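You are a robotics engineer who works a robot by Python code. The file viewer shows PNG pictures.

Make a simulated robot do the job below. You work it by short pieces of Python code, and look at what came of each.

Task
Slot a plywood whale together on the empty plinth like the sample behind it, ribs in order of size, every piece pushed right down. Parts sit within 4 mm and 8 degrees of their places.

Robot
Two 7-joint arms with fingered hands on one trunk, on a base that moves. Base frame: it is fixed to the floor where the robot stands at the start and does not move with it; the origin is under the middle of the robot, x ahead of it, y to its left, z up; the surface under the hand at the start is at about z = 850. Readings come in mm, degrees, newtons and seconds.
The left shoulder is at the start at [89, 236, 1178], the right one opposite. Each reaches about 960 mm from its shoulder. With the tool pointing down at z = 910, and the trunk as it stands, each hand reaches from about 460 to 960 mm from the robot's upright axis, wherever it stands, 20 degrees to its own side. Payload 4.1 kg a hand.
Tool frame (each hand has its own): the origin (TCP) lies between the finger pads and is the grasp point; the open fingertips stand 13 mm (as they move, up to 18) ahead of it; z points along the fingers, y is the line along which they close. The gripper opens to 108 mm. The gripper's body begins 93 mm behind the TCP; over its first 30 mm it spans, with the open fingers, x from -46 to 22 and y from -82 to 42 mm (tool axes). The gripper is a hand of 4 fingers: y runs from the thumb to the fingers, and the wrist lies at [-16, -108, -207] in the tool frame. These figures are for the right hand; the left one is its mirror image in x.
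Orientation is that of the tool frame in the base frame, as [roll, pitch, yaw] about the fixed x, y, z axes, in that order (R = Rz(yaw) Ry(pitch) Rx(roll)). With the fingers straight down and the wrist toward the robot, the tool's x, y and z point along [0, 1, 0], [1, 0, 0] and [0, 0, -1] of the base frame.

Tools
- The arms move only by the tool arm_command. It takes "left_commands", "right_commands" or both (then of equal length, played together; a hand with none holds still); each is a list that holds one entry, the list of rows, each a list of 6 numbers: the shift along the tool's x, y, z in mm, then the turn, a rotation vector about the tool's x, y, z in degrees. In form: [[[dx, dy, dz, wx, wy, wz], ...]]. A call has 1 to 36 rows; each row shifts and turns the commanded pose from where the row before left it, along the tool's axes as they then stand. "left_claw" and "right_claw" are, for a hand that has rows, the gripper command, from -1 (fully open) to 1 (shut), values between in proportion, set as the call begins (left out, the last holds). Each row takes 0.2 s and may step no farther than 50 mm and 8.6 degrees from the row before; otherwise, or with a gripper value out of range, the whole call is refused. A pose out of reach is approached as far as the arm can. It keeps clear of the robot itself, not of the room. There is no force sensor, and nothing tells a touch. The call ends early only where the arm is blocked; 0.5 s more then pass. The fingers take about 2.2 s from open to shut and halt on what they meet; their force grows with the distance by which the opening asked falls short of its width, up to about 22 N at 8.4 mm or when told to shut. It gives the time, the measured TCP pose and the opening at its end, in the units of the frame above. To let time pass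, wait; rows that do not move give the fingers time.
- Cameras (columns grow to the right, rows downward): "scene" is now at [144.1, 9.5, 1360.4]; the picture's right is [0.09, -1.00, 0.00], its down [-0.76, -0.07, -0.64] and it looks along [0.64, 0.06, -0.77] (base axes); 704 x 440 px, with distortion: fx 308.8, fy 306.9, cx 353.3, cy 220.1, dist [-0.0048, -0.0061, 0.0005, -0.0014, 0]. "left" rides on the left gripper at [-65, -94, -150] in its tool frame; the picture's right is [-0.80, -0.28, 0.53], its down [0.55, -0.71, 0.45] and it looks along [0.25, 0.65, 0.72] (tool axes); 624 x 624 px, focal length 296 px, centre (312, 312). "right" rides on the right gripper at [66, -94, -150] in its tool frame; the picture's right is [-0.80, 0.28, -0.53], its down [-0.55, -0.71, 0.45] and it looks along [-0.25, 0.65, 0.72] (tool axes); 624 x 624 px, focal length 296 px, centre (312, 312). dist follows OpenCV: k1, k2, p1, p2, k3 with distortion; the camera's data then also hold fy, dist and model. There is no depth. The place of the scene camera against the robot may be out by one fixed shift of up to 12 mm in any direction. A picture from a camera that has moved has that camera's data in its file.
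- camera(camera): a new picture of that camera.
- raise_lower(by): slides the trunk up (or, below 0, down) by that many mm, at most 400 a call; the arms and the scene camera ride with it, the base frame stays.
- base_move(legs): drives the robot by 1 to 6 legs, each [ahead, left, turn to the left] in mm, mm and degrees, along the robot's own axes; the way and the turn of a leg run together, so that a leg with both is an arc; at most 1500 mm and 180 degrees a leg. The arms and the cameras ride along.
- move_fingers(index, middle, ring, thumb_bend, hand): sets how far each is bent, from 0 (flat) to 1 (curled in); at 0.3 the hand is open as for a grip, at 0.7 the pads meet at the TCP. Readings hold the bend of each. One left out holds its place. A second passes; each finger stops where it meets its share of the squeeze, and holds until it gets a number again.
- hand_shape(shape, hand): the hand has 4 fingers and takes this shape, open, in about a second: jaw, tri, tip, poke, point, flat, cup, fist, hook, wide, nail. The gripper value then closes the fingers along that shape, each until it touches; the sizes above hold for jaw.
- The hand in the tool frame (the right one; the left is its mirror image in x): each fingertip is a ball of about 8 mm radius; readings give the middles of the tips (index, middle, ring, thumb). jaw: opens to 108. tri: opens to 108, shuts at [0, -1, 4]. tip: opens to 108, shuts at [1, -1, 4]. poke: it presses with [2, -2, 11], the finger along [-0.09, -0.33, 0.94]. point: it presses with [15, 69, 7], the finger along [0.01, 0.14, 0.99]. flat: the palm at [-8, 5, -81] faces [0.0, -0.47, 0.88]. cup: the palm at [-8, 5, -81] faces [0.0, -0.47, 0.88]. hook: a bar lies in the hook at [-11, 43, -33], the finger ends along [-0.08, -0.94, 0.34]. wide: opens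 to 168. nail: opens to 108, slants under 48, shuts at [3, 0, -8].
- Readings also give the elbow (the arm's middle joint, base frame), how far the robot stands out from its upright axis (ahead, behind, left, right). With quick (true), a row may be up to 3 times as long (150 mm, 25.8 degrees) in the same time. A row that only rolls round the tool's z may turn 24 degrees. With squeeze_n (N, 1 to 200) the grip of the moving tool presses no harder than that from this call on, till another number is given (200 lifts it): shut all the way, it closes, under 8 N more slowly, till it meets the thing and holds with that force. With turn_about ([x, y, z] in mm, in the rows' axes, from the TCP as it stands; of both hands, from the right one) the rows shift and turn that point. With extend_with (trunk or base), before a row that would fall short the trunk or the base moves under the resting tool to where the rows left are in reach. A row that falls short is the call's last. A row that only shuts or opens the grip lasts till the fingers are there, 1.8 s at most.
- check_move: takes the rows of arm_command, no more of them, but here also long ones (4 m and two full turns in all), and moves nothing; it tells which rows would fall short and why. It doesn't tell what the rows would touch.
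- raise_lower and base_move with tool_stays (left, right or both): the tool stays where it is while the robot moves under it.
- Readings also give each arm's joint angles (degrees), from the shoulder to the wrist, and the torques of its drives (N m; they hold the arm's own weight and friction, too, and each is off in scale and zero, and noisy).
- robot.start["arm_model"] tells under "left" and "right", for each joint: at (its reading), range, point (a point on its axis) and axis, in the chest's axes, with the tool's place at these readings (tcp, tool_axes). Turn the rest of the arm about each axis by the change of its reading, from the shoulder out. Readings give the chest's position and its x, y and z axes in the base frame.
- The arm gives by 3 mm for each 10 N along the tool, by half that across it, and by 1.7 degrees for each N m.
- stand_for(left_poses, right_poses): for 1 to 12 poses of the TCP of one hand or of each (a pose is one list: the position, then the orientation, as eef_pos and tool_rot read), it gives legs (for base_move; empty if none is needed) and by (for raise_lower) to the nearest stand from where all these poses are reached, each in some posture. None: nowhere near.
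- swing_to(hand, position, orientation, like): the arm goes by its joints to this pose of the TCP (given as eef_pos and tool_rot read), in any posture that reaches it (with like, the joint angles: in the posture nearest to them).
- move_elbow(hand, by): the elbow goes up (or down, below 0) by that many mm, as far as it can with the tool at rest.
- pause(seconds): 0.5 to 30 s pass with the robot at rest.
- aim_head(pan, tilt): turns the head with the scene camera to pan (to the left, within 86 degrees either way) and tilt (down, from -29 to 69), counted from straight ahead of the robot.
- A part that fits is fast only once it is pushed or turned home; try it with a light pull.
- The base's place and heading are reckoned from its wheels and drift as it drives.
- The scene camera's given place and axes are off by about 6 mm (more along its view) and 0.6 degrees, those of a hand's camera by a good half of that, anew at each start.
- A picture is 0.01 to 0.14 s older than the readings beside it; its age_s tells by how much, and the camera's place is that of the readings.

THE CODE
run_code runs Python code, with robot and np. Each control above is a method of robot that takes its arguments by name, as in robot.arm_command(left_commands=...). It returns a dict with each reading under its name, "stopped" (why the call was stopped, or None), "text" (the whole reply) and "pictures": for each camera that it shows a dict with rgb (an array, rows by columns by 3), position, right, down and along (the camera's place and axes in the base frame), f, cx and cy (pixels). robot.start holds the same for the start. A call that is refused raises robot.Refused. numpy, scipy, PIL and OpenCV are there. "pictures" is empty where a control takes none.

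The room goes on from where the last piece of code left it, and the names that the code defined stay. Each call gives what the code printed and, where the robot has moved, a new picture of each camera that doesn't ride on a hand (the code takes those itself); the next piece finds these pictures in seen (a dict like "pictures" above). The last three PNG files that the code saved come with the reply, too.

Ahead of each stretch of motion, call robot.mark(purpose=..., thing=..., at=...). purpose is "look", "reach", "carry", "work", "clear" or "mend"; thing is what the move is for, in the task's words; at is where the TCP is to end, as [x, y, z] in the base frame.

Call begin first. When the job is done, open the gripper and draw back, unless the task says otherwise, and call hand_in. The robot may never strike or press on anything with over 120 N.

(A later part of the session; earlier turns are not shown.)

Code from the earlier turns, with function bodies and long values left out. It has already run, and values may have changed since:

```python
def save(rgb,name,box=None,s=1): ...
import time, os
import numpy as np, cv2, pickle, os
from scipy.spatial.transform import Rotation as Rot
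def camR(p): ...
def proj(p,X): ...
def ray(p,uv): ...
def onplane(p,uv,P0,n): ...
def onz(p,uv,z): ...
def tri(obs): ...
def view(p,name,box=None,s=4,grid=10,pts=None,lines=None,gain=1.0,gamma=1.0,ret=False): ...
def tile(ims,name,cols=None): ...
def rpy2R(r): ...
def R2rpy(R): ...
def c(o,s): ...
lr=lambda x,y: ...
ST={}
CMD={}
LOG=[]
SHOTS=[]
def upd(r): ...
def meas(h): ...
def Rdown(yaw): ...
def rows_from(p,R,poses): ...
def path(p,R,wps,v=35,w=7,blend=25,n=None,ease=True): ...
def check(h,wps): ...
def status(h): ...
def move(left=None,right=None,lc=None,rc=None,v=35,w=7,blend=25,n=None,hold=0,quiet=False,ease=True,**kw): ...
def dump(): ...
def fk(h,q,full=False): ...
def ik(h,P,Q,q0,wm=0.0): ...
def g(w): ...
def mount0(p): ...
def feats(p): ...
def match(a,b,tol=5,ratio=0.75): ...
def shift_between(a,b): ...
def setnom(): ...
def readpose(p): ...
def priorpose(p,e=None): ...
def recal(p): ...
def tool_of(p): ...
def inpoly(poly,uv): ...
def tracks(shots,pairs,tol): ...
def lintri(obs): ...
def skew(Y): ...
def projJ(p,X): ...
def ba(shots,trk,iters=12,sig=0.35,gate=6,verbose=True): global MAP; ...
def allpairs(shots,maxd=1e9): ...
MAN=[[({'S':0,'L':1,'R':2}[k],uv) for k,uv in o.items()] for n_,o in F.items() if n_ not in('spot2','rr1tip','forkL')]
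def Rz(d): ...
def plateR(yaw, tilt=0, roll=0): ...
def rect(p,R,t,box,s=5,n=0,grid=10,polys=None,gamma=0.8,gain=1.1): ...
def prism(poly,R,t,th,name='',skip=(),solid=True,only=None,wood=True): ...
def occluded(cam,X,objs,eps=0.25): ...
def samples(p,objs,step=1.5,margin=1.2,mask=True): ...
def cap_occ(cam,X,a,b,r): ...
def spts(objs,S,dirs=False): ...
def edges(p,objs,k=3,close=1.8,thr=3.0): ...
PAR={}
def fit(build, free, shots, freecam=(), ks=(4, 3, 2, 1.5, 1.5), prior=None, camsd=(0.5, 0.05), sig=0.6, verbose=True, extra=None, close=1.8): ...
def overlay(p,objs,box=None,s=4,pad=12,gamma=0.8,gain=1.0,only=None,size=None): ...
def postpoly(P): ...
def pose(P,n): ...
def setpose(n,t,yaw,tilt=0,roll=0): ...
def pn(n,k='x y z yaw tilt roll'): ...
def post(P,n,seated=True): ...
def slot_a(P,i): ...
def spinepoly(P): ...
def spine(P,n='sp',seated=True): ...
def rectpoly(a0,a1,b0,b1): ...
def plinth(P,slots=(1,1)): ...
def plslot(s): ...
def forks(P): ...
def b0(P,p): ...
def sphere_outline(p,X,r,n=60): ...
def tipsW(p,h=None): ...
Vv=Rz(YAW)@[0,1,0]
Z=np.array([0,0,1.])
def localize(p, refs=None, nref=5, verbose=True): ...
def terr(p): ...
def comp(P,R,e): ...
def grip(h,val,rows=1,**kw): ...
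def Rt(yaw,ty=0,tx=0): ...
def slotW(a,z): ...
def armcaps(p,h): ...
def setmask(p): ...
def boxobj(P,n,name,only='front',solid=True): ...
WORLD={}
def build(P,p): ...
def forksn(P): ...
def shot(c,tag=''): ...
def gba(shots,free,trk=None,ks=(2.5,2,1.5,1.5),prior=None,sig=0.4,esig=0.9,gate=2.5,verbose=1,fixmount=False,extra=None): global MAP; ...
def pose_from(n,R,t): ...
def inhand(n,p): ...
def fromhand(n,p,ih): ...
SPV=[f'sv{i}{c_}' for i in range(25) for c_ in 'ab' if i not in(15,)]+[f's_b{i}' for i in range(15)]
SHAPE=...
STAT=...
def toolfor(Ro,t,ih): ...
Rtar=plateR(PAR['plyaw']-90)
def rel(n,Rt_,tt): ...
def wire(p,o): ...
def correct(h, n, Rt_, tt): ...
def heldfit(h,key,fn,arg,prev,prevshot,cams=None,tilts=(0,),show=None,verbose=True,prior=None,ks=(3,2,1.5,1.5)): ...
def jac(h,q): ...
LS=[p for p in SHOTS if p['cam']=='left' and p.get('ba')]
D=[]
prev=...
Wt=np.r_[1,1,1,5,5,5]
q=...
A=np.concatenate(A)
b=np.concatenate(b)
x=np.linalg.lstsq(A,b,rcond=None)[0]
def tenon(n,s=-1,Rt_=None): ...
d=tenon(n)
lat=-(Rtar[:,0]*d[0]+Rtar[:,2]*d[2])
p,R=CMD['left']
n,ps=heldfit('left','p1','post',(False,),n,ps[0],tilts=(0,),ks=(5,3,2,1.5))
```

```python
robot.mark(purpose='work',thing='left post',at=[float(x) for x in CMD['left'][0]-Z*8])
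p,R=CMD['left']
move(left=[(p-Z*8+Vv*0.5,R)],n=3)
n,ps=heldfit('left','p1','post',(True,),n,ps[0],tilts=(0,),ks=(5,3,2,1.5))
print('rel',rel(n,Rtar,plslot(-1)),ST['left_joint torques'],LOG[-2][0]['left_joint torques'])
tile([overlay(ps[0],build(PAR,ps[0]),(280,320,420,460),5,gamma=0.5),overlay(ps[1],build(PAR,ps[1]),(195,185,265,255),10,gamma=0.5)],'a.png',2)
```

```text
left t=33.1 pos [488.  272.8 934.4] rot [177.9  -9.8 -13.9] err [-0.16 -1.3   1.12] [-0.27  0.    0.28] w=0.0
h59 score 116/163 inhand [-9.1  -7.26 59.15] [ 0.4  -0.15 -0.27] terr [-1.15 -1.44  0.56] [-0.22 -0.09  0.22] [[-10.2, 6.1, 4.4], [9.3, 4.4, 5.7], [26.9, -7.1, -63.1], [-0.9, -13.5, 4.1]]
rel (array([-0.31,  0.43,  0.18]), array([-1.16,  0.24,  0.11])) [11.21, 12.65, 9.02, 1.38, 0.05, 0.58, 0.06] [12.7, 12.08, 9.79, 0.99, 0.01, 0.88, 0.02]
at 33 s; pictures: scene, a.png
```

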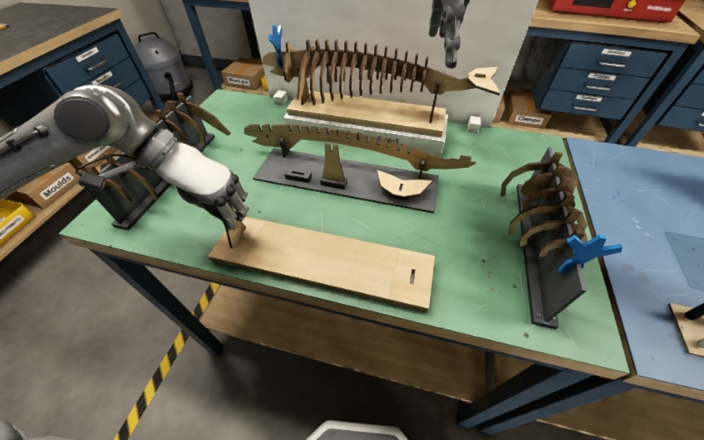

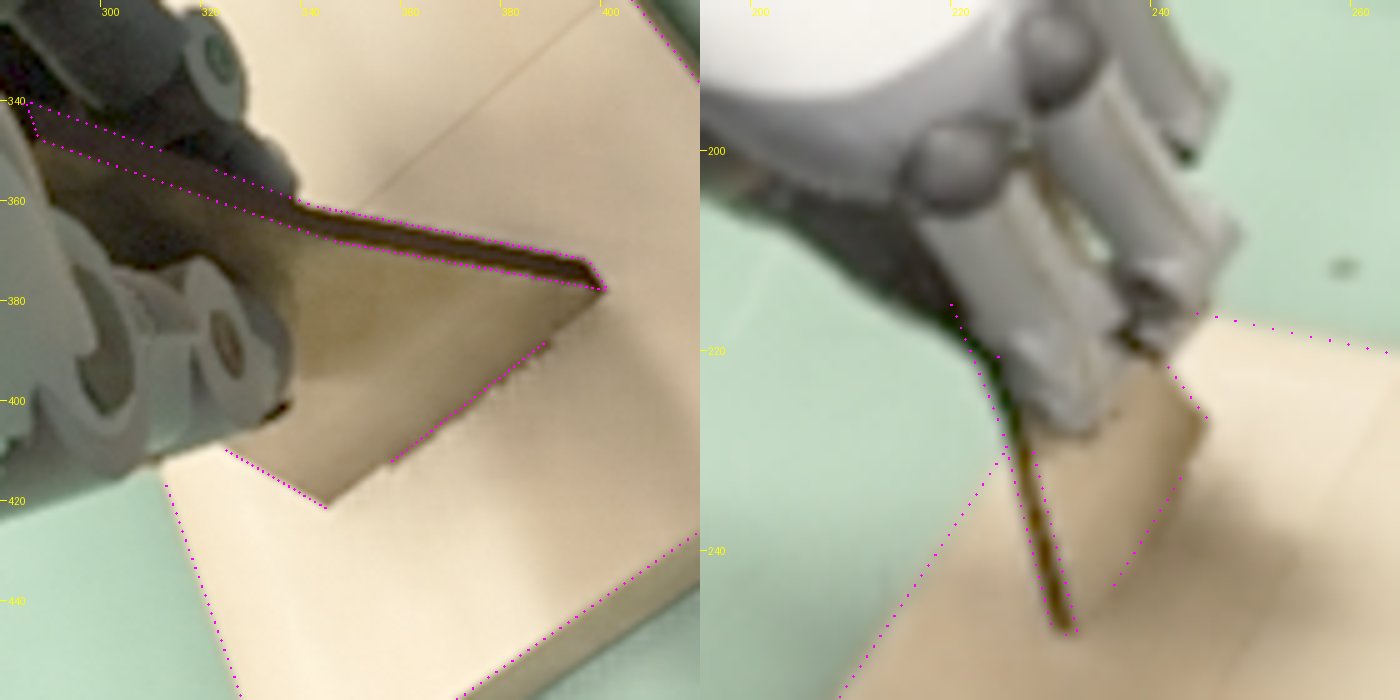

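```python
p,R=CMD['left']
move(left=[(p+Vv*1.0,R)],n=1,hold=1,squeeze_n=15,quiet=True)
p,R=CMD['left']
move(left=[(p-Z*6,R)],n=3)
n,ps=heldfit('left','p1','post',(True,),n,ps[0],tilts=(0,),ks=(4,3,2,1.5))
print('rel',rel(n,Rtar,plslot(-1)),ST['left_joint torques'])
p,R=CMD['left']
move(left=[(p+Z*6,R),(p+Z*11,R)],n=4,squeeze_n=2,blend=0)
PAR.update({'hx'+k[len(n):]:PAR[k] for k in pn(n)})
n,ps=heldfit('left','p1','post',(True,),n,ps[0],tilts=(0,),ks=(6,4,3,2,1.5))
print('rel',rel(n,Rtar,plslot(-1)),ST['left_joint torques'])
tile([overlay(ps[0],build(PAR,ps[0]),(280,320,420,460),5,gamma=0.5),overlay(ps[1],build(PAR,ps[1]),(195,185,265,255),10,gamma=0.5)],'a.png',2)
```

```text
left t=35.1 pos [488.4 274.  931.9] rot [178.1 -10.1 -14.2] err [ 0.08 -1.08  4.62] [-0.15 -0.34  0.02] w=0.3
h61 score 118/161 inhand [-8.6  -5.64 56.73] [-0.95 -0.21 -1.45] terr [-1.3  -0.72  4.08] [-0.19 -0.32  0.09] [[-9.0, 6.0, 3.5], [12.7, 4.0, 4.3], [26.4, -4.9, -71.8], [-1.1, -11.5, 2.6]]
rel (array([-0.23,  0.48,  0.39]), array([-0.07,  1.36,  0.24])) [7.96, 10.6, 5.03, 0.76, -0.36, -0.2, 0.05]
left t=36.4 pos [487.2 275.7 938.1] rot [178.   -9.8 -14.1] err [-1.12  0.62 -0.18] [-0.17 -0.02  0.1 ] w=0.3
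h63 score 117/164 inhand [-8.8  -5.34 57.11] [-0.66 -0.1   0.98] terr [-1.12  0.   -0.08] [-0.24 -0.04  0.19] [[-9.1, 7.1, 5.0], [10.0, 4.9, 5.4], [27.0, -6.6, -65.3], [-0.4, -12.5, 2.6]]
rel (array([0.16, 6.9 , 0.75]), array([0.48, 0.38, 0.62])) [13.23, 11.7, 9.97, 1.25, 0.07, 0.84, -0.02]
at 36 s; pictures: scene, a.png
```

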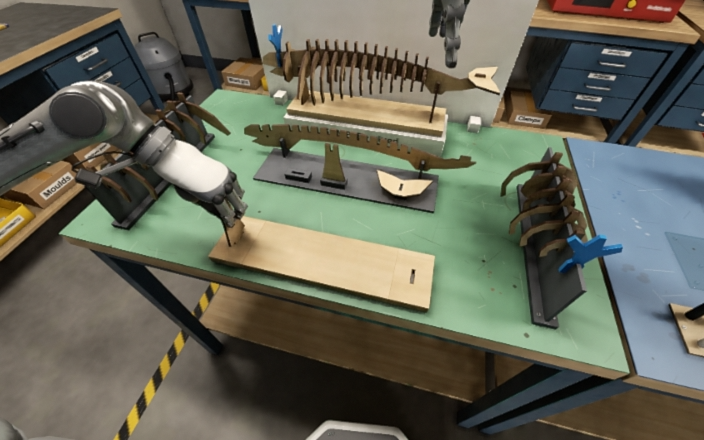

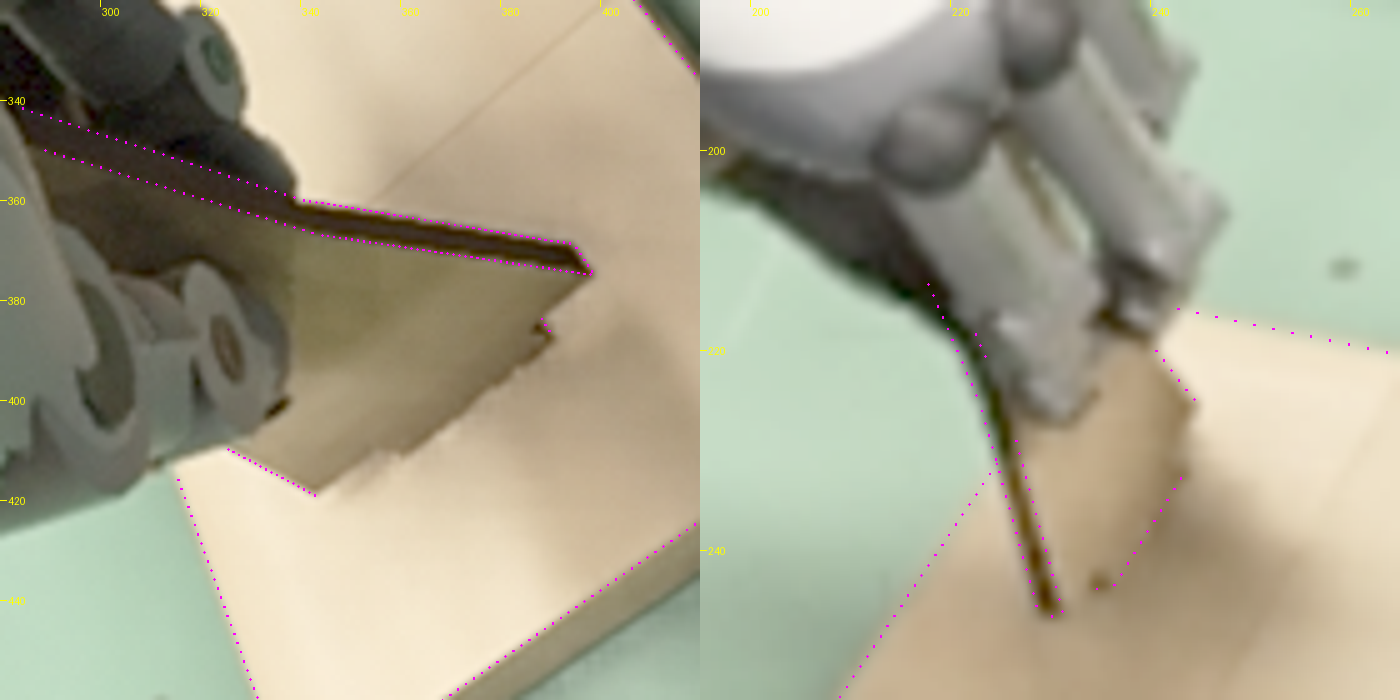

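```python
p,R=CMD['left']
move(left=[(p-Z*7,R)],n=2,hold=1,squeeze_n=200,quiet=True)
p,R=CMD['left']
move(left=[(p-Z*11,R)],n=4,hold=1)
n,ps=heldfit('left','p1','post',(True,),n,ps[0],tilts=(0,),ks=(6,4,3,2,1.5))
print('rel',rel(n,Rtar,plslot(-1)),ST['left_joint torques'])
e=terr(ps[0])[0][2]; p,R=CMD['left']
move(left=[(p+Z*(e-0.5),R)],n=2,hold=1,squeeze_n=1.5,quiet=True)
p,R=CMD['left']
move(left=[(p+Z*3.5,R)],n=2)
n,ps=heldfit('left','p1','post',(True,),n,ps[0],tilts=(0,),ks=(6,4,3,2,1.5))
print('rel',rel(n,Rtar,plslot(-1)),ST['left_joint torques'])
```

```text
left t=39.0 pos [487.1 275.7 927.9] rot [178.  -10.1 -14.1] err [-1.22  0.62  7.62] [-0.25 -0.31  0.1 ] w=0.0
h65 score 105/138 inhand [-8.38 -5.62 53.25] [ 0.59 -0.05  0.64] terr [-1.41 -0.66  7.62] [-0.2  -0.34  0.22] [[-11.3, 4.8, 5.0], [9.0, 4.0, 3.6], [27.1, -5.2, -69.7], [-1.2, -10.5, 2.9]]
rel (array([0.26, 0.48, 0.56]), array([-0.29, -0.12,  0.3 ])) [5.05, 10.53, 2.29, 0.95, -0.48, -0.73, 0.0]
left t=41.0 pos [487.6 275.6 928.1] rot [178.   -9.9 -14. ] err [-0.72  0.52 -2.79] [-0.2  -0.12  0.2 ] w=0.0
h67 score 111/162 inhand [-7.49 -5.7  53.78] [ 0.    1.03 -1.27] terr [-1.66 -0.75 -1.52] [-0.22 -0.06  0.21] [[-9.1, 7.1, 5.9], [8.8, 4.6, 4.8], [26.7, -7.5, -64.0], [0.5, -12.9, 4.5]]
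rel (array([-0.22,  1.57,  0.36]), array([ 0.07,  1.16, -0.38])) [12.14, 12.61, 9.91, 1.55, 0.06, 0.9, 0.04]
at 41 s; pictures: scene
```

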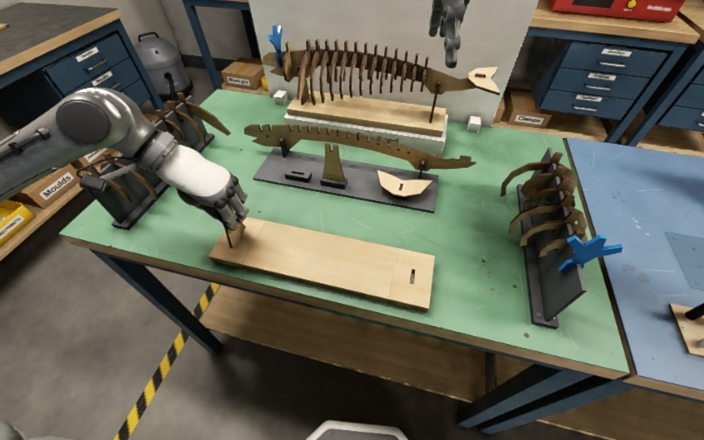

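```python
p,R=CMD['left']
move(left=[(p-Z*5,R)],n=2)
robot.mark(purpose='clear',thing='left post',at=[520,370,1060])
grip('left',g(22),squeeze_n=200)
p,R=CMD['left']
PAR.update({'q1'+k[len(n):]:PAR[k] for k in pn(n)}); WORLD['p1']=('post',('q1',True)); PAR['q1z']-=1.1
move(left=[(p+Z*75,R),(np.array([520,370,1060.]),Rdown(25))],v=35,blend=20)
La=shot('left','after post1'); Sa=shot('scene','after post1')
gba([La,Sa],pn('q1'),ks=(3,2,1.5),fixmount=True,verbose=2)
print(rel('q1',Rtar,plslot(-1)))
for ty in(-15,-20,-25):
    print(ty,check('right',[([673,108,1030],Rt(80.3,ty)),([673,108,938],Rt(80.3,ty)),([673,108,1000],Rt(80.3,ty)),([431,-68,980],Rt(170.3,ty)),([431,-68,932],Rt(170.3,ty))]).split('\n')[0])
overlay(La,build(PAR,La),(0,0,624,624),1.7).save('a.png')
```

```text
left t=41.6 pos [487.1 274.5 926.6] rot [178. -10. -14.] err [-1.22 -0.58  0.71] [-0.22 -0.21  0.2 ] w=0.0
left t=43.0 pos [486.6 274.7 924.8] rot [178.   -9.9 -14. ] err [-1.72 -0.38 -1.09] [-0.2  -0.12  0.2 ] w=22.0 [[-10.7, 18.2, 3.9], [9.5, 17.9, 4.5], [27.2, -7.5, -59.5], [0.7, -19.3, 2.6]] 
left t=45.3 pos [ 518.   369.6 1060.4] rot [179.8   0.3  24.8] err [-2.  -0.4  0.4] [-0.31  0.19 -0.2 ] w=22.3
q1x=489.12(0.29) q1y=277.49(0.49) q1z=873.94(0.51) q1yaw=170.58(0.66) q1tilt=-0.12(0.34) q1roll=-0.02(0.26)
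69 left 1 0.00 (732, 0.12) [ 0.69 -0.21 -0.39] [ 0.07 -0.06  0.05]
70 scene 1 0.00 (721, 0.11) [ 0.    0.05 -0.05] [ 0.   -0.   -0.01]
(array([0.02, 0.57, 0.25]), array([-0.12,  0.26, -0.02]))
-15 every row is in reach
-20 every row is in reach
-25 every row is in reach
at 45 s; pictures: scene, a.png
```

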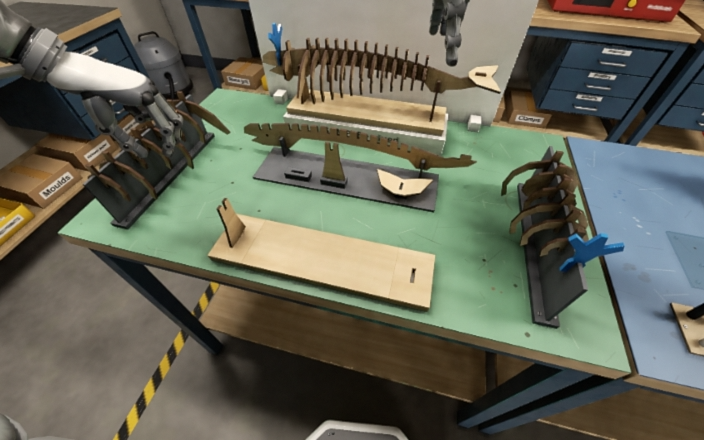

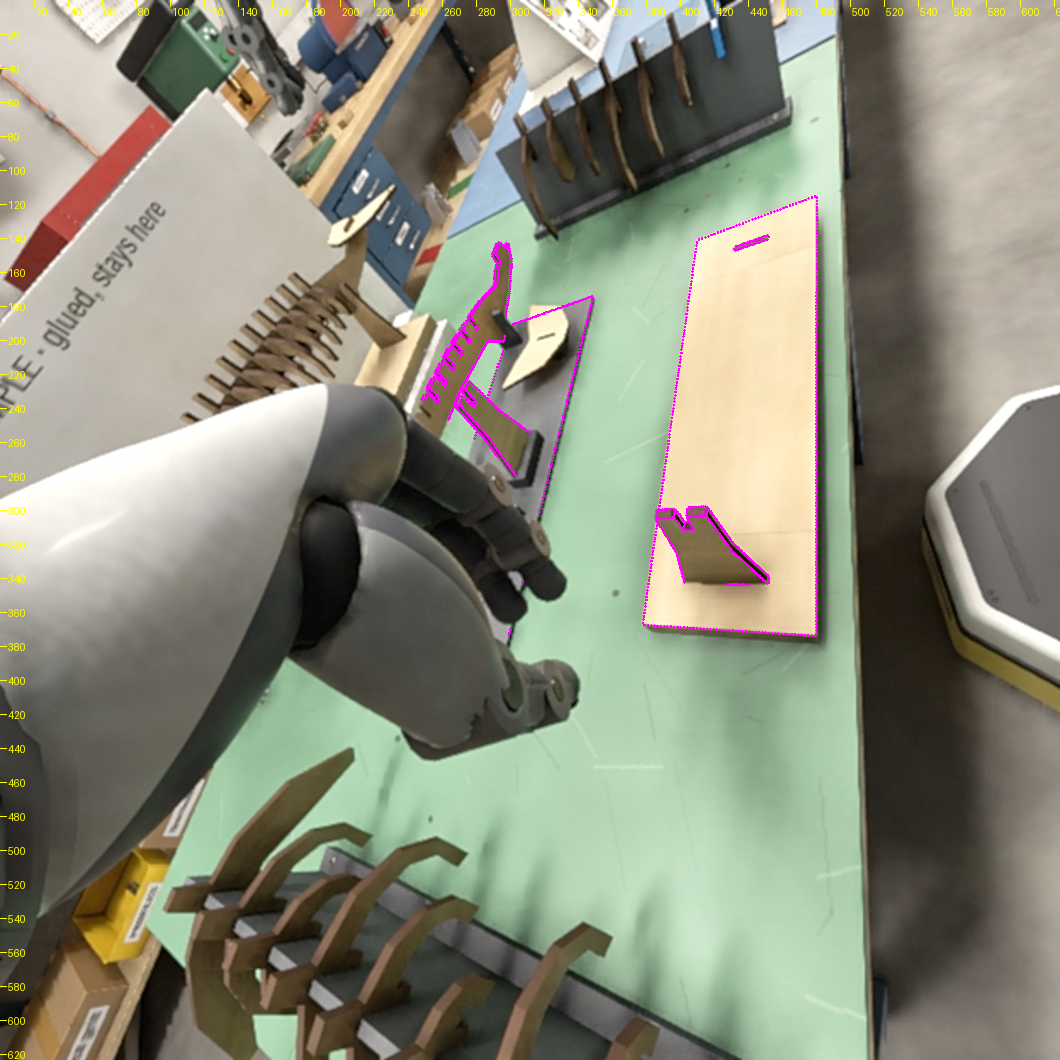

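```python
YAW=PAR['plyaw']+90; U=Rz(YAW)@[1,0,0]; Vv=Rz(YAW)@[0,1,0]
robot.mark(purpose='reach',thing='right post',at=[674,108,939])
upd(robot.hand_shape(shape='tip',hand='right')); print(ST['right_fingertips'])
Rg=Rt(90+YAW,-18); PIN={'right':np.array([1,-2,4.]),'left':np.array([-1,-2,4.])}
Gp=np.array([PAR['p2x'],PAR['p2y'],PAR['p2z']+58])-Rg@PIN['right']
move(right=[(Gp+Z*110+[0,-25,0],Rg),(Gp+Z*65,Rg)],rc=g(26),blend=20)
Ra=shot('right','over post2'); print(ST['right_fingertips'])
gba([Ra],[],ks=(4,3,2,1.5),fixmount=True,verbose=2); print(terr(Ra))
overlay(Ra,build(PAR,Ra),(0,0,624,624),1.7).save('a.png')
```

```text
[[0.9, 57.5, 6.1], [-10.5, -3.7, -44.9], [-26.6, -8.1, -55.7], [-6.9, -61.1, 1.6]]
right t=49.2 pos [ 678.2  106.7 1004.1] rot [180.   18.1  80.4] err [ 2.48 -1.82 -0.52] [-0.1   0.02  0.08] w=25.2
[[0.3, 20.6, 4.3], [-8.8, -4.5, -50.9], [-27.0, -8.0, -60.2], [-1.2, -21.2, 2.9]]

71 right 1 0.00 (1272, 0.16) [-1.2   0.11  1.33] [ 0.03 -0.07 -0.  ]
(array([ 1.14, -2.27,  1.03]), array([-0.02, -0.1 ,  0.15]))
at 49 s; pictures: scene, a.png
```

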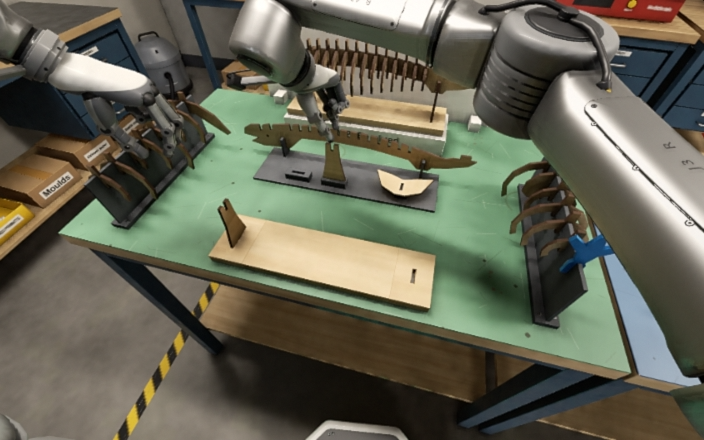

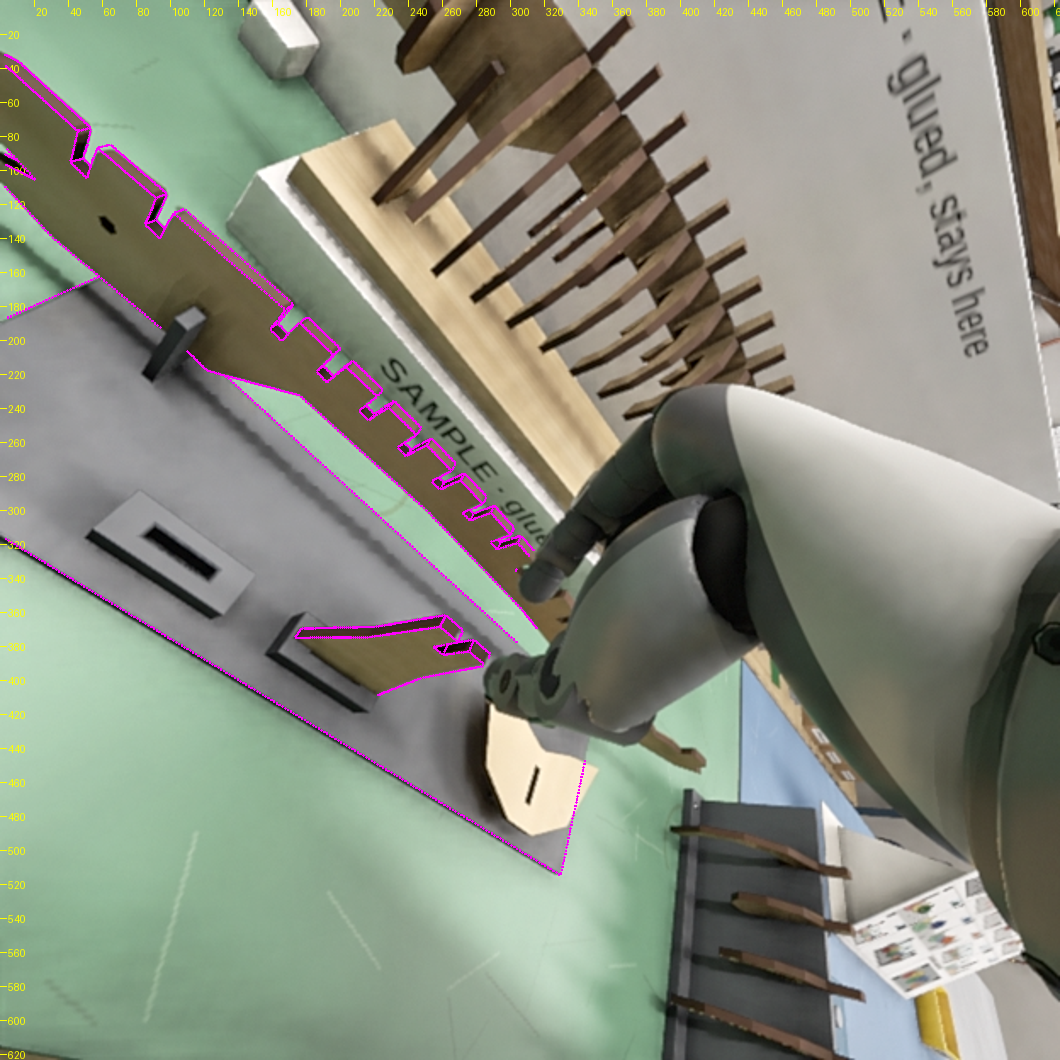

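```python
Gp=np.array([PAR['p2x'],PAR['p2y'],PAR['p2z']+63])-Rg@PIN['right']
move(right=[comp(Gp,Rg,terr(Ra))],v=25,rc=g(18))
Rb=shot('right','at post2'); gba([Rb],[],ks=(3,2,1.5),fixmount=True,verbose=0); print(terr(Rb),tool_of(Rb)[0]-Gp,inhand('p2',Rb)[1])
grip('right',1,squeeze_n=2)
PAR.update({'g2'+k[2:]:PAR[k] for k in pn('p2')}); del WORLD['p2']
n,ps=heldfit('right','p2','post',(True,),'g2',Rb,tilts=(0,))
tile([overlay(Rb,build(PAR,Rb),(200,300,360,460),5,gamma=0.6),overlay(ps[0],build(PAR,ps[0]),(200,300,360,460),5,gamma=0.6)],'a.png',2)
```

```text
right t=50.4 pos [675.3 109.6 944.9] rot [-180.    18.1   79.9] err [ 0.73 -1.19  1.3 ] [-0.12 -0.08 -0.27] w=17.0
(array([-0.17, -1.94,  1.93]), array([-0.13, -0.08, -0.2 ])) [-1.32  0.33  0.9 ] [20.77 -0.64 64.77]
right t=51.7 pos [675.5 109.6 944.5] rot [-180.    18.1   79.9] err [ 0.93 -1.19  0.9 ] [-0.12 -0.08 -0.27] w=2.6 [[1.3, 10.2, 4.7], [-9.0, -4.0, -54.0], [-27.0, -7.1, -62.2], [1.7, -9.2, 2.1]] 
h73 score 86/94 inhand [21.4  -1.02 64.34] [ 0.65 -0.32 -0.27] terr [ 0.09 -1.88  1.53] [-0.09 -0.07 -0.18] [[1.3, 10.2, 4.7], [-9.0, -4.0, -54.0], [-27.0, -7.1, -62.2], [1.7, -9.2, 2.1]]
at 52 s; pictures: scene, a.png
```

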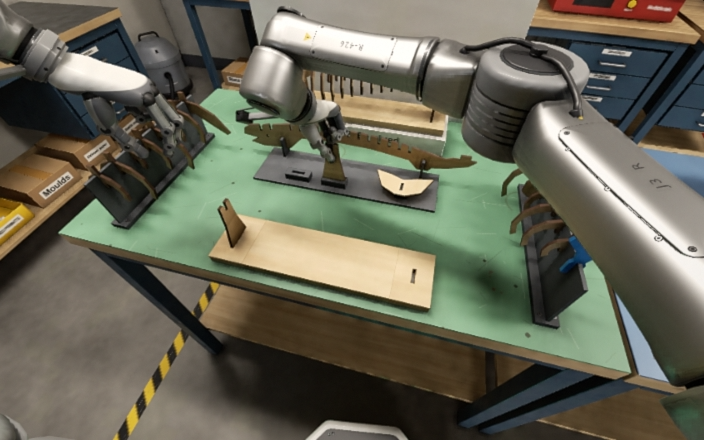

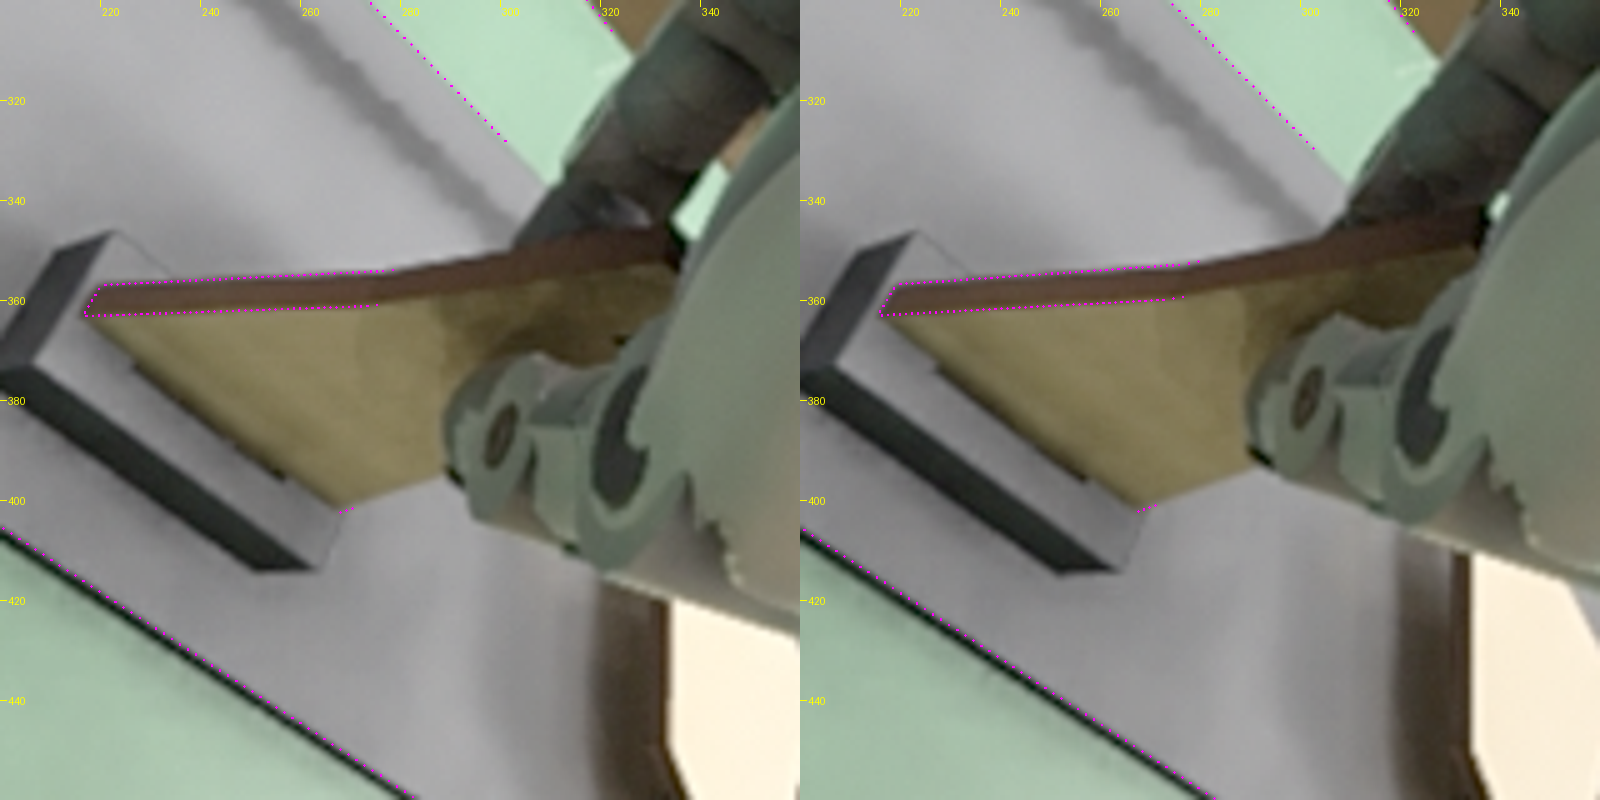

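```python
def cap_occ(cam,X,a,b,r):
    occ=np.zeros(len(X),bool); D=X-cam; L=np.linalg.norm(D,axis=1); D=D/L[:,None]
    for s in np.linspace(0,1,10):
        c_=a+(b-a)*s-cam; t=D@c_; d2=c_@c_-t*t
        occ|=(d2<r*r)&(t>0)&(t-np.sqrt(np.maximum(r*r-d2,0))<L)
    return occ
ih=inhand(n,ps[0]); ih=(ih[0],ih[1]+[0,2,0])
Rtar2=plateR(PAR['plyaw']+90)
P_,R_=toolfor(Rtar2,plslot(1)+Z*30,ih); print(P_,R2rpy(R_))
robot.mark(purpose='carry',thing='right post',at=[float(x) for x in P_-Z*30])
p,R=CMD['right']; e=terr(ps[0])
move(right=[(p+Z*42,R),comp(P_+Z*22,R_,e),comp(P_,R_,e)],v=30,blend=14)
n0,ps0=n,ps
n,ps=heldfit('right','p2','post',(False,),n,ps[0],tilts=(0,3,-3,6,-6),ks=(6,4,3,2,1.5))
print('rel',rel(n,Rtar2,plslot(1)),tenon(n,1,Rtar2))
tile([overlay(ps[0],build(PAR,ps[0]),(170,300,360,460),5,gamma=0.6),overlay(ps[1],build(PAR,ps[1]),(370,210,460,300),9,gamma=0.6)],'a.png',2)
```

```text
[430.8  -68.81 971.15] [179.31  17.79 170.09]
right t=55.5 pos [430.5 -67.9 969.7] rot [179.6  17.8 170.3] err [-0.2  -0.97  0.07] [-0.37 -0.03 -0.06] w=0.0
h75 score 147/219 inhand [21.61 -2.6  65.01] [ 0.99  0.9  -2.5 ] terr [0.6  0.35 0.03] [-0.37  0.05  0.09] [[1.9, 9.4, 5.1], [-9.3, -4.5, -55.3], [-26.9, -7.1, -63.6], [0.9, -9.8, 4.3]]
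rel (array([ 0.05, 27.77,  1.64]), array([-2.  ,  2.37, -0.96])) [-0.21 11.58  2.21]
at 56 s; pictures: scene, a.png
```

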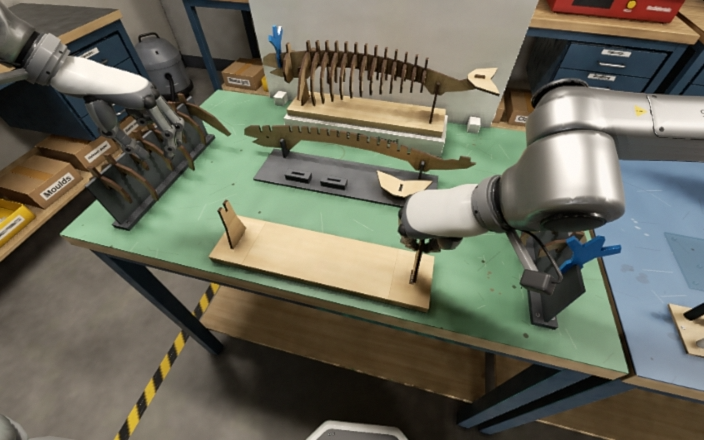

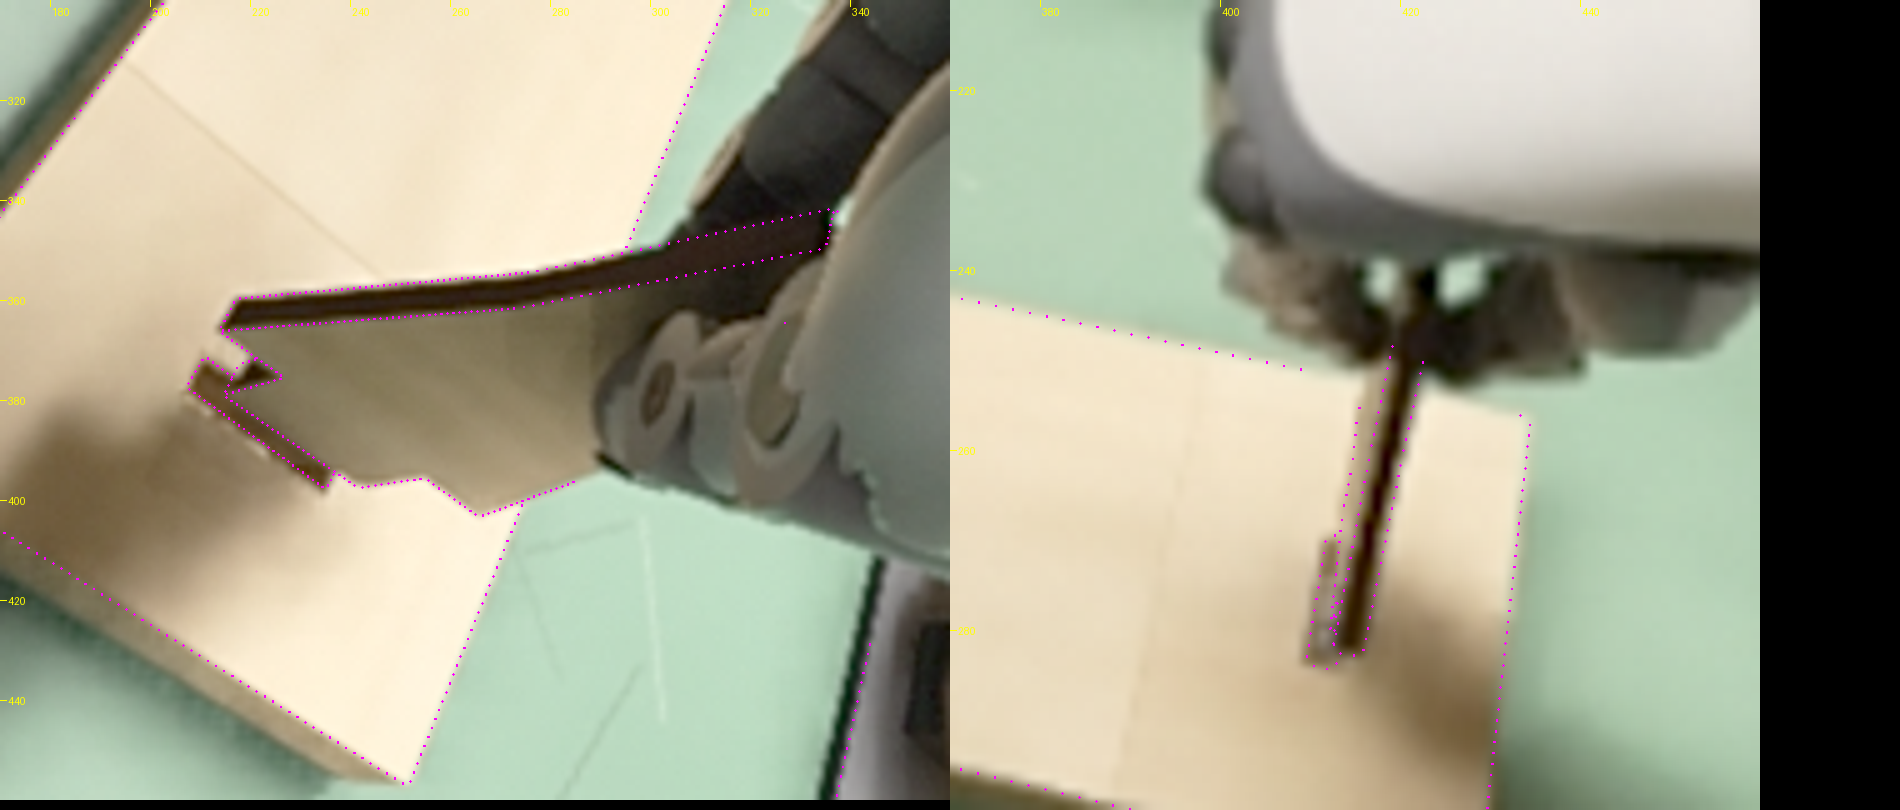

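```python
use=[SHOTS[i] for i in(0,1,2,4,5,8,10,11,12,13,69,70,71,72,75,76)]
PAR['pl_sw']=3.15; PAR['pl_sl']=15.6
t0=time.time(); TR=tracks(use,[(a,b) for a,b in allpairs(use,330) if a['R'][:,2]@b['R'][:,2]>0.7],2.5)+MAN
gba(use,STAT+SHAPE+SPV+pn('h10')+pn('h12')+pn('q1')+pn(n),TR,verbose=2,prior={'po_td':(16,0.2)}); print(time.time()-t0)
YAW=PAR['plyaw']+90; U=Rz(YAW)@[1,0,0]; Vv=Rz(YAW)@[0,1,0]; Rtar=plateR(PAR['plyaw']-90); Rtar2=plateR(PAR['plyaw']+90)
print('rel',rel(n,Rtar2,plslot(1)),tenon(n,1,Rtar2),rel('q1',Rtar,plslot(-1)))
a,b=correct('right',n,Rtar2,plslot(1)+Z*19.5)
move(right=[(a+Z*4,b),(a,b)],n=4,blend=0,ease=False)
n,ps=heldfit('right','p2','post',(False,),n,ps[0],tilts=(0,),ks=(4,3,2,1.5))
print('rel',rel(n,Rtar2,plslot(1)),tenon(n,1,Rtar2))
```

```text
points 2277
left [-1.78 -0.86  2.9 ] [-0.23 -0.02 -0.23] sd [0.56 0.52 0.73] [0.05 0.05 0.05] [ 0.13 -0.07  0.08]
right [ 1.66  0.39 -2.58] [-0.16 -0.39  0.07] sd [0.71 0.47 0.7 ] [0.06 0.05 0.05] [-0.09  0.04 -0.1 ]
scene [-4.74 -4.91 -9.64] [ 0.05 -0.02  0.33] sd [0.95 0.9  1.76] [0.11 0.08 0.06] [-0.17 -0.2  -0.41]
p1x=689.04(0.43) p1y=196.98(0.33) p1z=877.06(0.91) p1yaw=-99.61(0.43) p1tilt=0.08(0.16) p2x=674.13(0.36) p2y=108.34(0.32) p2z=876.90(0.86) p2yaw=-99.82(0.18) p2tilt=0.08(0.09) plx=459.67(0.36) ply=104.84(0.35) plz=873.16(0.84) plyaw=-99.64(0.06) spx=778.76(0.45) spy=247.30(0.36) spz=857.43(0.87) spyaw=-99.62(0.07) sptilt=0.08(0.15) trx=705.56(0.38) try=82.63(0.35) trz=858.30(0.84) tryaw=-99.66(0.06) pl_l=210.16(0.21) pl_w=55.23(0.06) pl_s=174.87(0.18) pl_sw=3.04(0.07) pl_sl=15.54(0.15) th=5.52(0.04) po_w0=27.77(0.09) po_w1=16.90(0.09) po_h1=51.88(0.73) po_w2=13.92(0.06) po_h=98.01(0.40) po_sm=3.56(0.13) po_sb=3.02(0.08) po_sd=16.00(0.17) po_tw=15.06(0.36) po_tt=0.47(0.63) po_td=16.03(0.17)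 s_a0=-56.43(0.15) s_a1=-28.39(0.12) s_pitch=23.99(0.02) s_m=3.36(0.06) s_w=3.14(0.03) s_d=15.91(0.07) tr_l=220.38(0.23) tr_w=62.40(0.08) h10x=588.76(0.45) h10y=244.58(0.34) h10z=940.96(0.99) h10yaw=-139.38(0.33) h10tilt=-1.66(0.19) h10roll=-1.53(0.15) h12x=487.35(0.39) h12y=281.17(0.42) h12z=896.65(0.91) h12yaw=170.18(0.33) h12tilt=-4.33(0.21) h12roll=0.08(0.15) q1x=488.88(0.43) q1y=277.34(0.52) q1z=873.44(0.94) q1yaw=170.36(0.58) q1tilt=-0.08(0.27) q1roll=0.14(0.20) h75x=430.15(0.57) h75y=-69.17(0.47) h75z=901.03(0.98) h75yaw=-7.31(0.31) h75tilt=-2.06(0.27) h75roll=-1.05(0.30)
0 scene 36 0.18 (661, 0.1) [ 0.02 -0.11  0.15] [0.02 0.01 0.01]
1 left 743 0.25 (1078, 0.12) [0.01 0.04 0.04] [-0.02 -0.03  0.02]
2 right 238 0.18 (795, 0.16) [ 0.58  0.02 -0.26] [ 0.    0.06 -0.02]
4 left 916 0.21 (1207, 0.12) [-0.5  -0.46  0.12] [-0.02 -0.02 -0.02]
5 left 673 0.19 (1164, 0.12) [ 0.13 -0.24 -0.34] [-0.01 -0.02  0.01]
8 left 308 0.18 (1587, 0.14) [0.19 0.11 0.44] [0.   0.04 0.01]
10 left 477 0.18 (1428, 0.16) [ 0.09 -0.26  0.19] [ 0.02  0.04 -0.01]
11 scene 1 0.00 (680, 0.1) [-0.05  0.06  0.03] [-0.   -0.01  0.01]
12 left 180 0.20 (869, 0.15) [ 0.4  -0.05 -0.41] [-0.02  0.01 -0.03]
13 scene 1 0.00 (684, 0.1) [ 0.05  0.08 -0.06] [-0.01  0.   -0.  ]
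69 left 468 0.20 (747, 0.11) [ 0.3   0.07 -0.09] [ 0.06 -0.04  0.04]
70 scene 1 0.00 (719, 0.1) [ 0.06  0.   -0.09] [ 0.01 -0.   -0.01]
71 right 782 0.15 (1338, 0.13) [-0.76  0.06  0.51] [ 0.05 -0.04  0.02]
72 right 536 0.15 (1354, 0.14) [-0.5   0.12 -0.03] [-0.04  0.03 -0.02]
75 right 1 0.00 (955, 0.16) [ 0.01  0.62 -0.08] [ 0.02 -0.    0.04]
76 scene 1 0.00 (669, 0.09) [-0.09 -0.02  0.01] [-0.01 -0.   -0.01]
26.454169988632202
rel (array([ 0.05, 27.86,  1.62]), array([-2.08,  2.33, -1.01])) [-0.23 11.85  2.21] (array([0.08, 0.27, 0.08]), array([-0.08,  0.  ,  0.14]))
right t=56.7 pos [430.5 -69.5 961.4] rot [177.   18.8 167.2] err [ 1.14 -1.93  0.11] [-0.03 -0.14 -0.02] w=0.0
h77 score 143/208 inhand [21.15 -2.52 64.78] [0.02 0.11 0.08] terr [ 1.16 -1.38 -0.33] [-0.01 -0.05 -0.09] [[1.9, 9.4, 5.1], [-9.3, -4.5, -55.3], [-26.9, -7.1, -63.6], [0.9, -9.8, 4.3]]
rel (array([ 1.18, 19.62,  0.51]), array([ 0.43, -0.2 , -0.02])) [1.17 3.59 0.39]
at 57 s; pictures: scene
```

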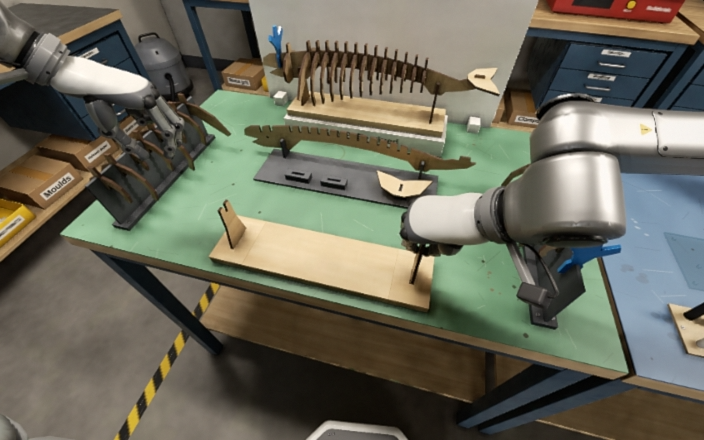

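```python
d=tenon(n,1,Rtar2); p,R=CMD['right']; lat=-(Rtar2[:,0]*d[0]+Rtar2[:,2]*d[2])
move(right=[(p+lat-Z*2,R)],n=2)
n,ps=heldfit('right','p2','post',(False,),n,ps[0],tilts=(0,),ks=(3,2,1.5))
d=tenon(n,1,Rtar2); print('rel',rel(n,Rtar2,plslot(1)),d)
if abs(d[0])<0.7 and abs(d[2])<0.5:
    p,R=CMD['right']; lat=-(Rtar2[:,0]*d[0]+Rtar2[:,2]*d[2])
    move(right=[(p+lat-Z*1,R),(p+lat-Z*8,R)],n=4,blend=0)
    n,ps=heldfit('right','p2','post',(False,),n,ps[0],tilts=(0,),ks=(5,3,2,1.5))
    d=tenon(n,1,Rtar2); print('rel',rel(n,Rtar2,plslot(1)),d)
```

```text
right t=57.6 pos [430.7 -68.3 958.3] rot [177.   18.8 167.2] err [ 2.43 -1.31 -0.99] [-0.03 -0.14 -0.02] w=0.0
h79 score 130/200 inhand [21.22 -2.42 64.84] [0.01 0.12 0.06] terr [ 1.83 -0.92 -0.61] [-0.02 -0.1  -0.07] [[1.9, 9.4, 5.1], [-9.3, -4.5, -55.3], [-26.9, -7.1, -63.6], [0.9, -9.8, 4.3]]
rel (array([ 0.61, 17.26, -0.55]), array([ 0.43, -0.23, -0.09])) [ 0.58  1.23 -0.67]
at 58 s; pictures: scene
```

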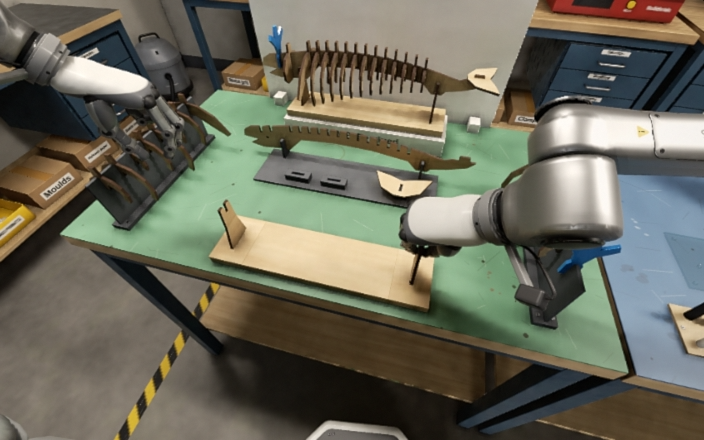

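```python
p,R=CMD['right']; lat=-(Rtar2[:,0]*d[0]+Rtar2[:,2]*d[2])
move(right=[(p+lat,R),(p+lat-Z*1.5,R),(p+lat-Z*5,R)],n=5,blend=0,ease=False)
n,ps=heldfit('right','p2','post',(False,),n,ps[0],tilts=(0,),ks=(5,3,2,1.5))
d=tenon(n,1,Rtar2); print('rel',rel(n,Rtar2,plslot(1)),d)
if d[1]<-2:
    p,R=CMD['right']; robot.mark(purpose='work',thing='right post',at=[float(x) for x in p-Z*(d[1]+16)])
    move(right=[(p-Z*(d[1]+16+3),R)],n=4)
    n,ps=heldfit('right','p2','post',(True,),n,ps[0],tilts=(0,),ks=(5,3,2,1.5))
    print('rel',rel(n,Rtar2,plslot(1)))
tile([overlay(ps[0],build(PAR,ps[0]),(170,300,360,460),4,gamma=0.6),overlay(ps[1],build(PAR,ps[1]),(370,210,460,300),7,gamma=0.6)],'a.png',2)
```

```text
right t=59.2 pos [427.9 -68.8 954.2] rot [177.   18.8 167.2] err [ 0.31 -1.25 -0.09] [-0.03 -0.14 -0.02] w=0.0
h81 score 129/179 inhand [20.26 -3.12 64.49] [ 0.49 -0.7  -0.5 ] terr [ 0.02 -0.53 -0.51] [-0.04 -0.07 -0.04] [[1.9, 9.4, 5.1], [-9.3, -4.5, -55.3], [-26.9, -7.1, -63.6], [0.9, -9.8, 4.3]]
rel (array([-1.08, 12.97,  0.83]), array([-0.24,  0.08,  0.58])) [-0.92 -3.06  0.9 ]
right t=60.3 pos [428.  -68.2 939.2] rot [177.   18.8 167.2] err [ 0.41 -0.65  0.85] [-0.03 -0.14 -0.02] w=0.0
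h83 score 111/146 inhand [20.81 -3.16 64.58] [-0.21  0.81  1.44] terr [ 0.45 -0.97  1.32] [ 0.03 -0.11 -0.04] [[1.9, 9.4, 5.1], [-9.8, -3.9, -55.8], [-26.9, -7.1, -63.6], [0.9, -9.8, 4.3]]
rel (array([-1.04, -1.41,  1.12]), array([ 0.51, -1.17, -0.23]))
at 60 s; pictures: scene, a.png
```

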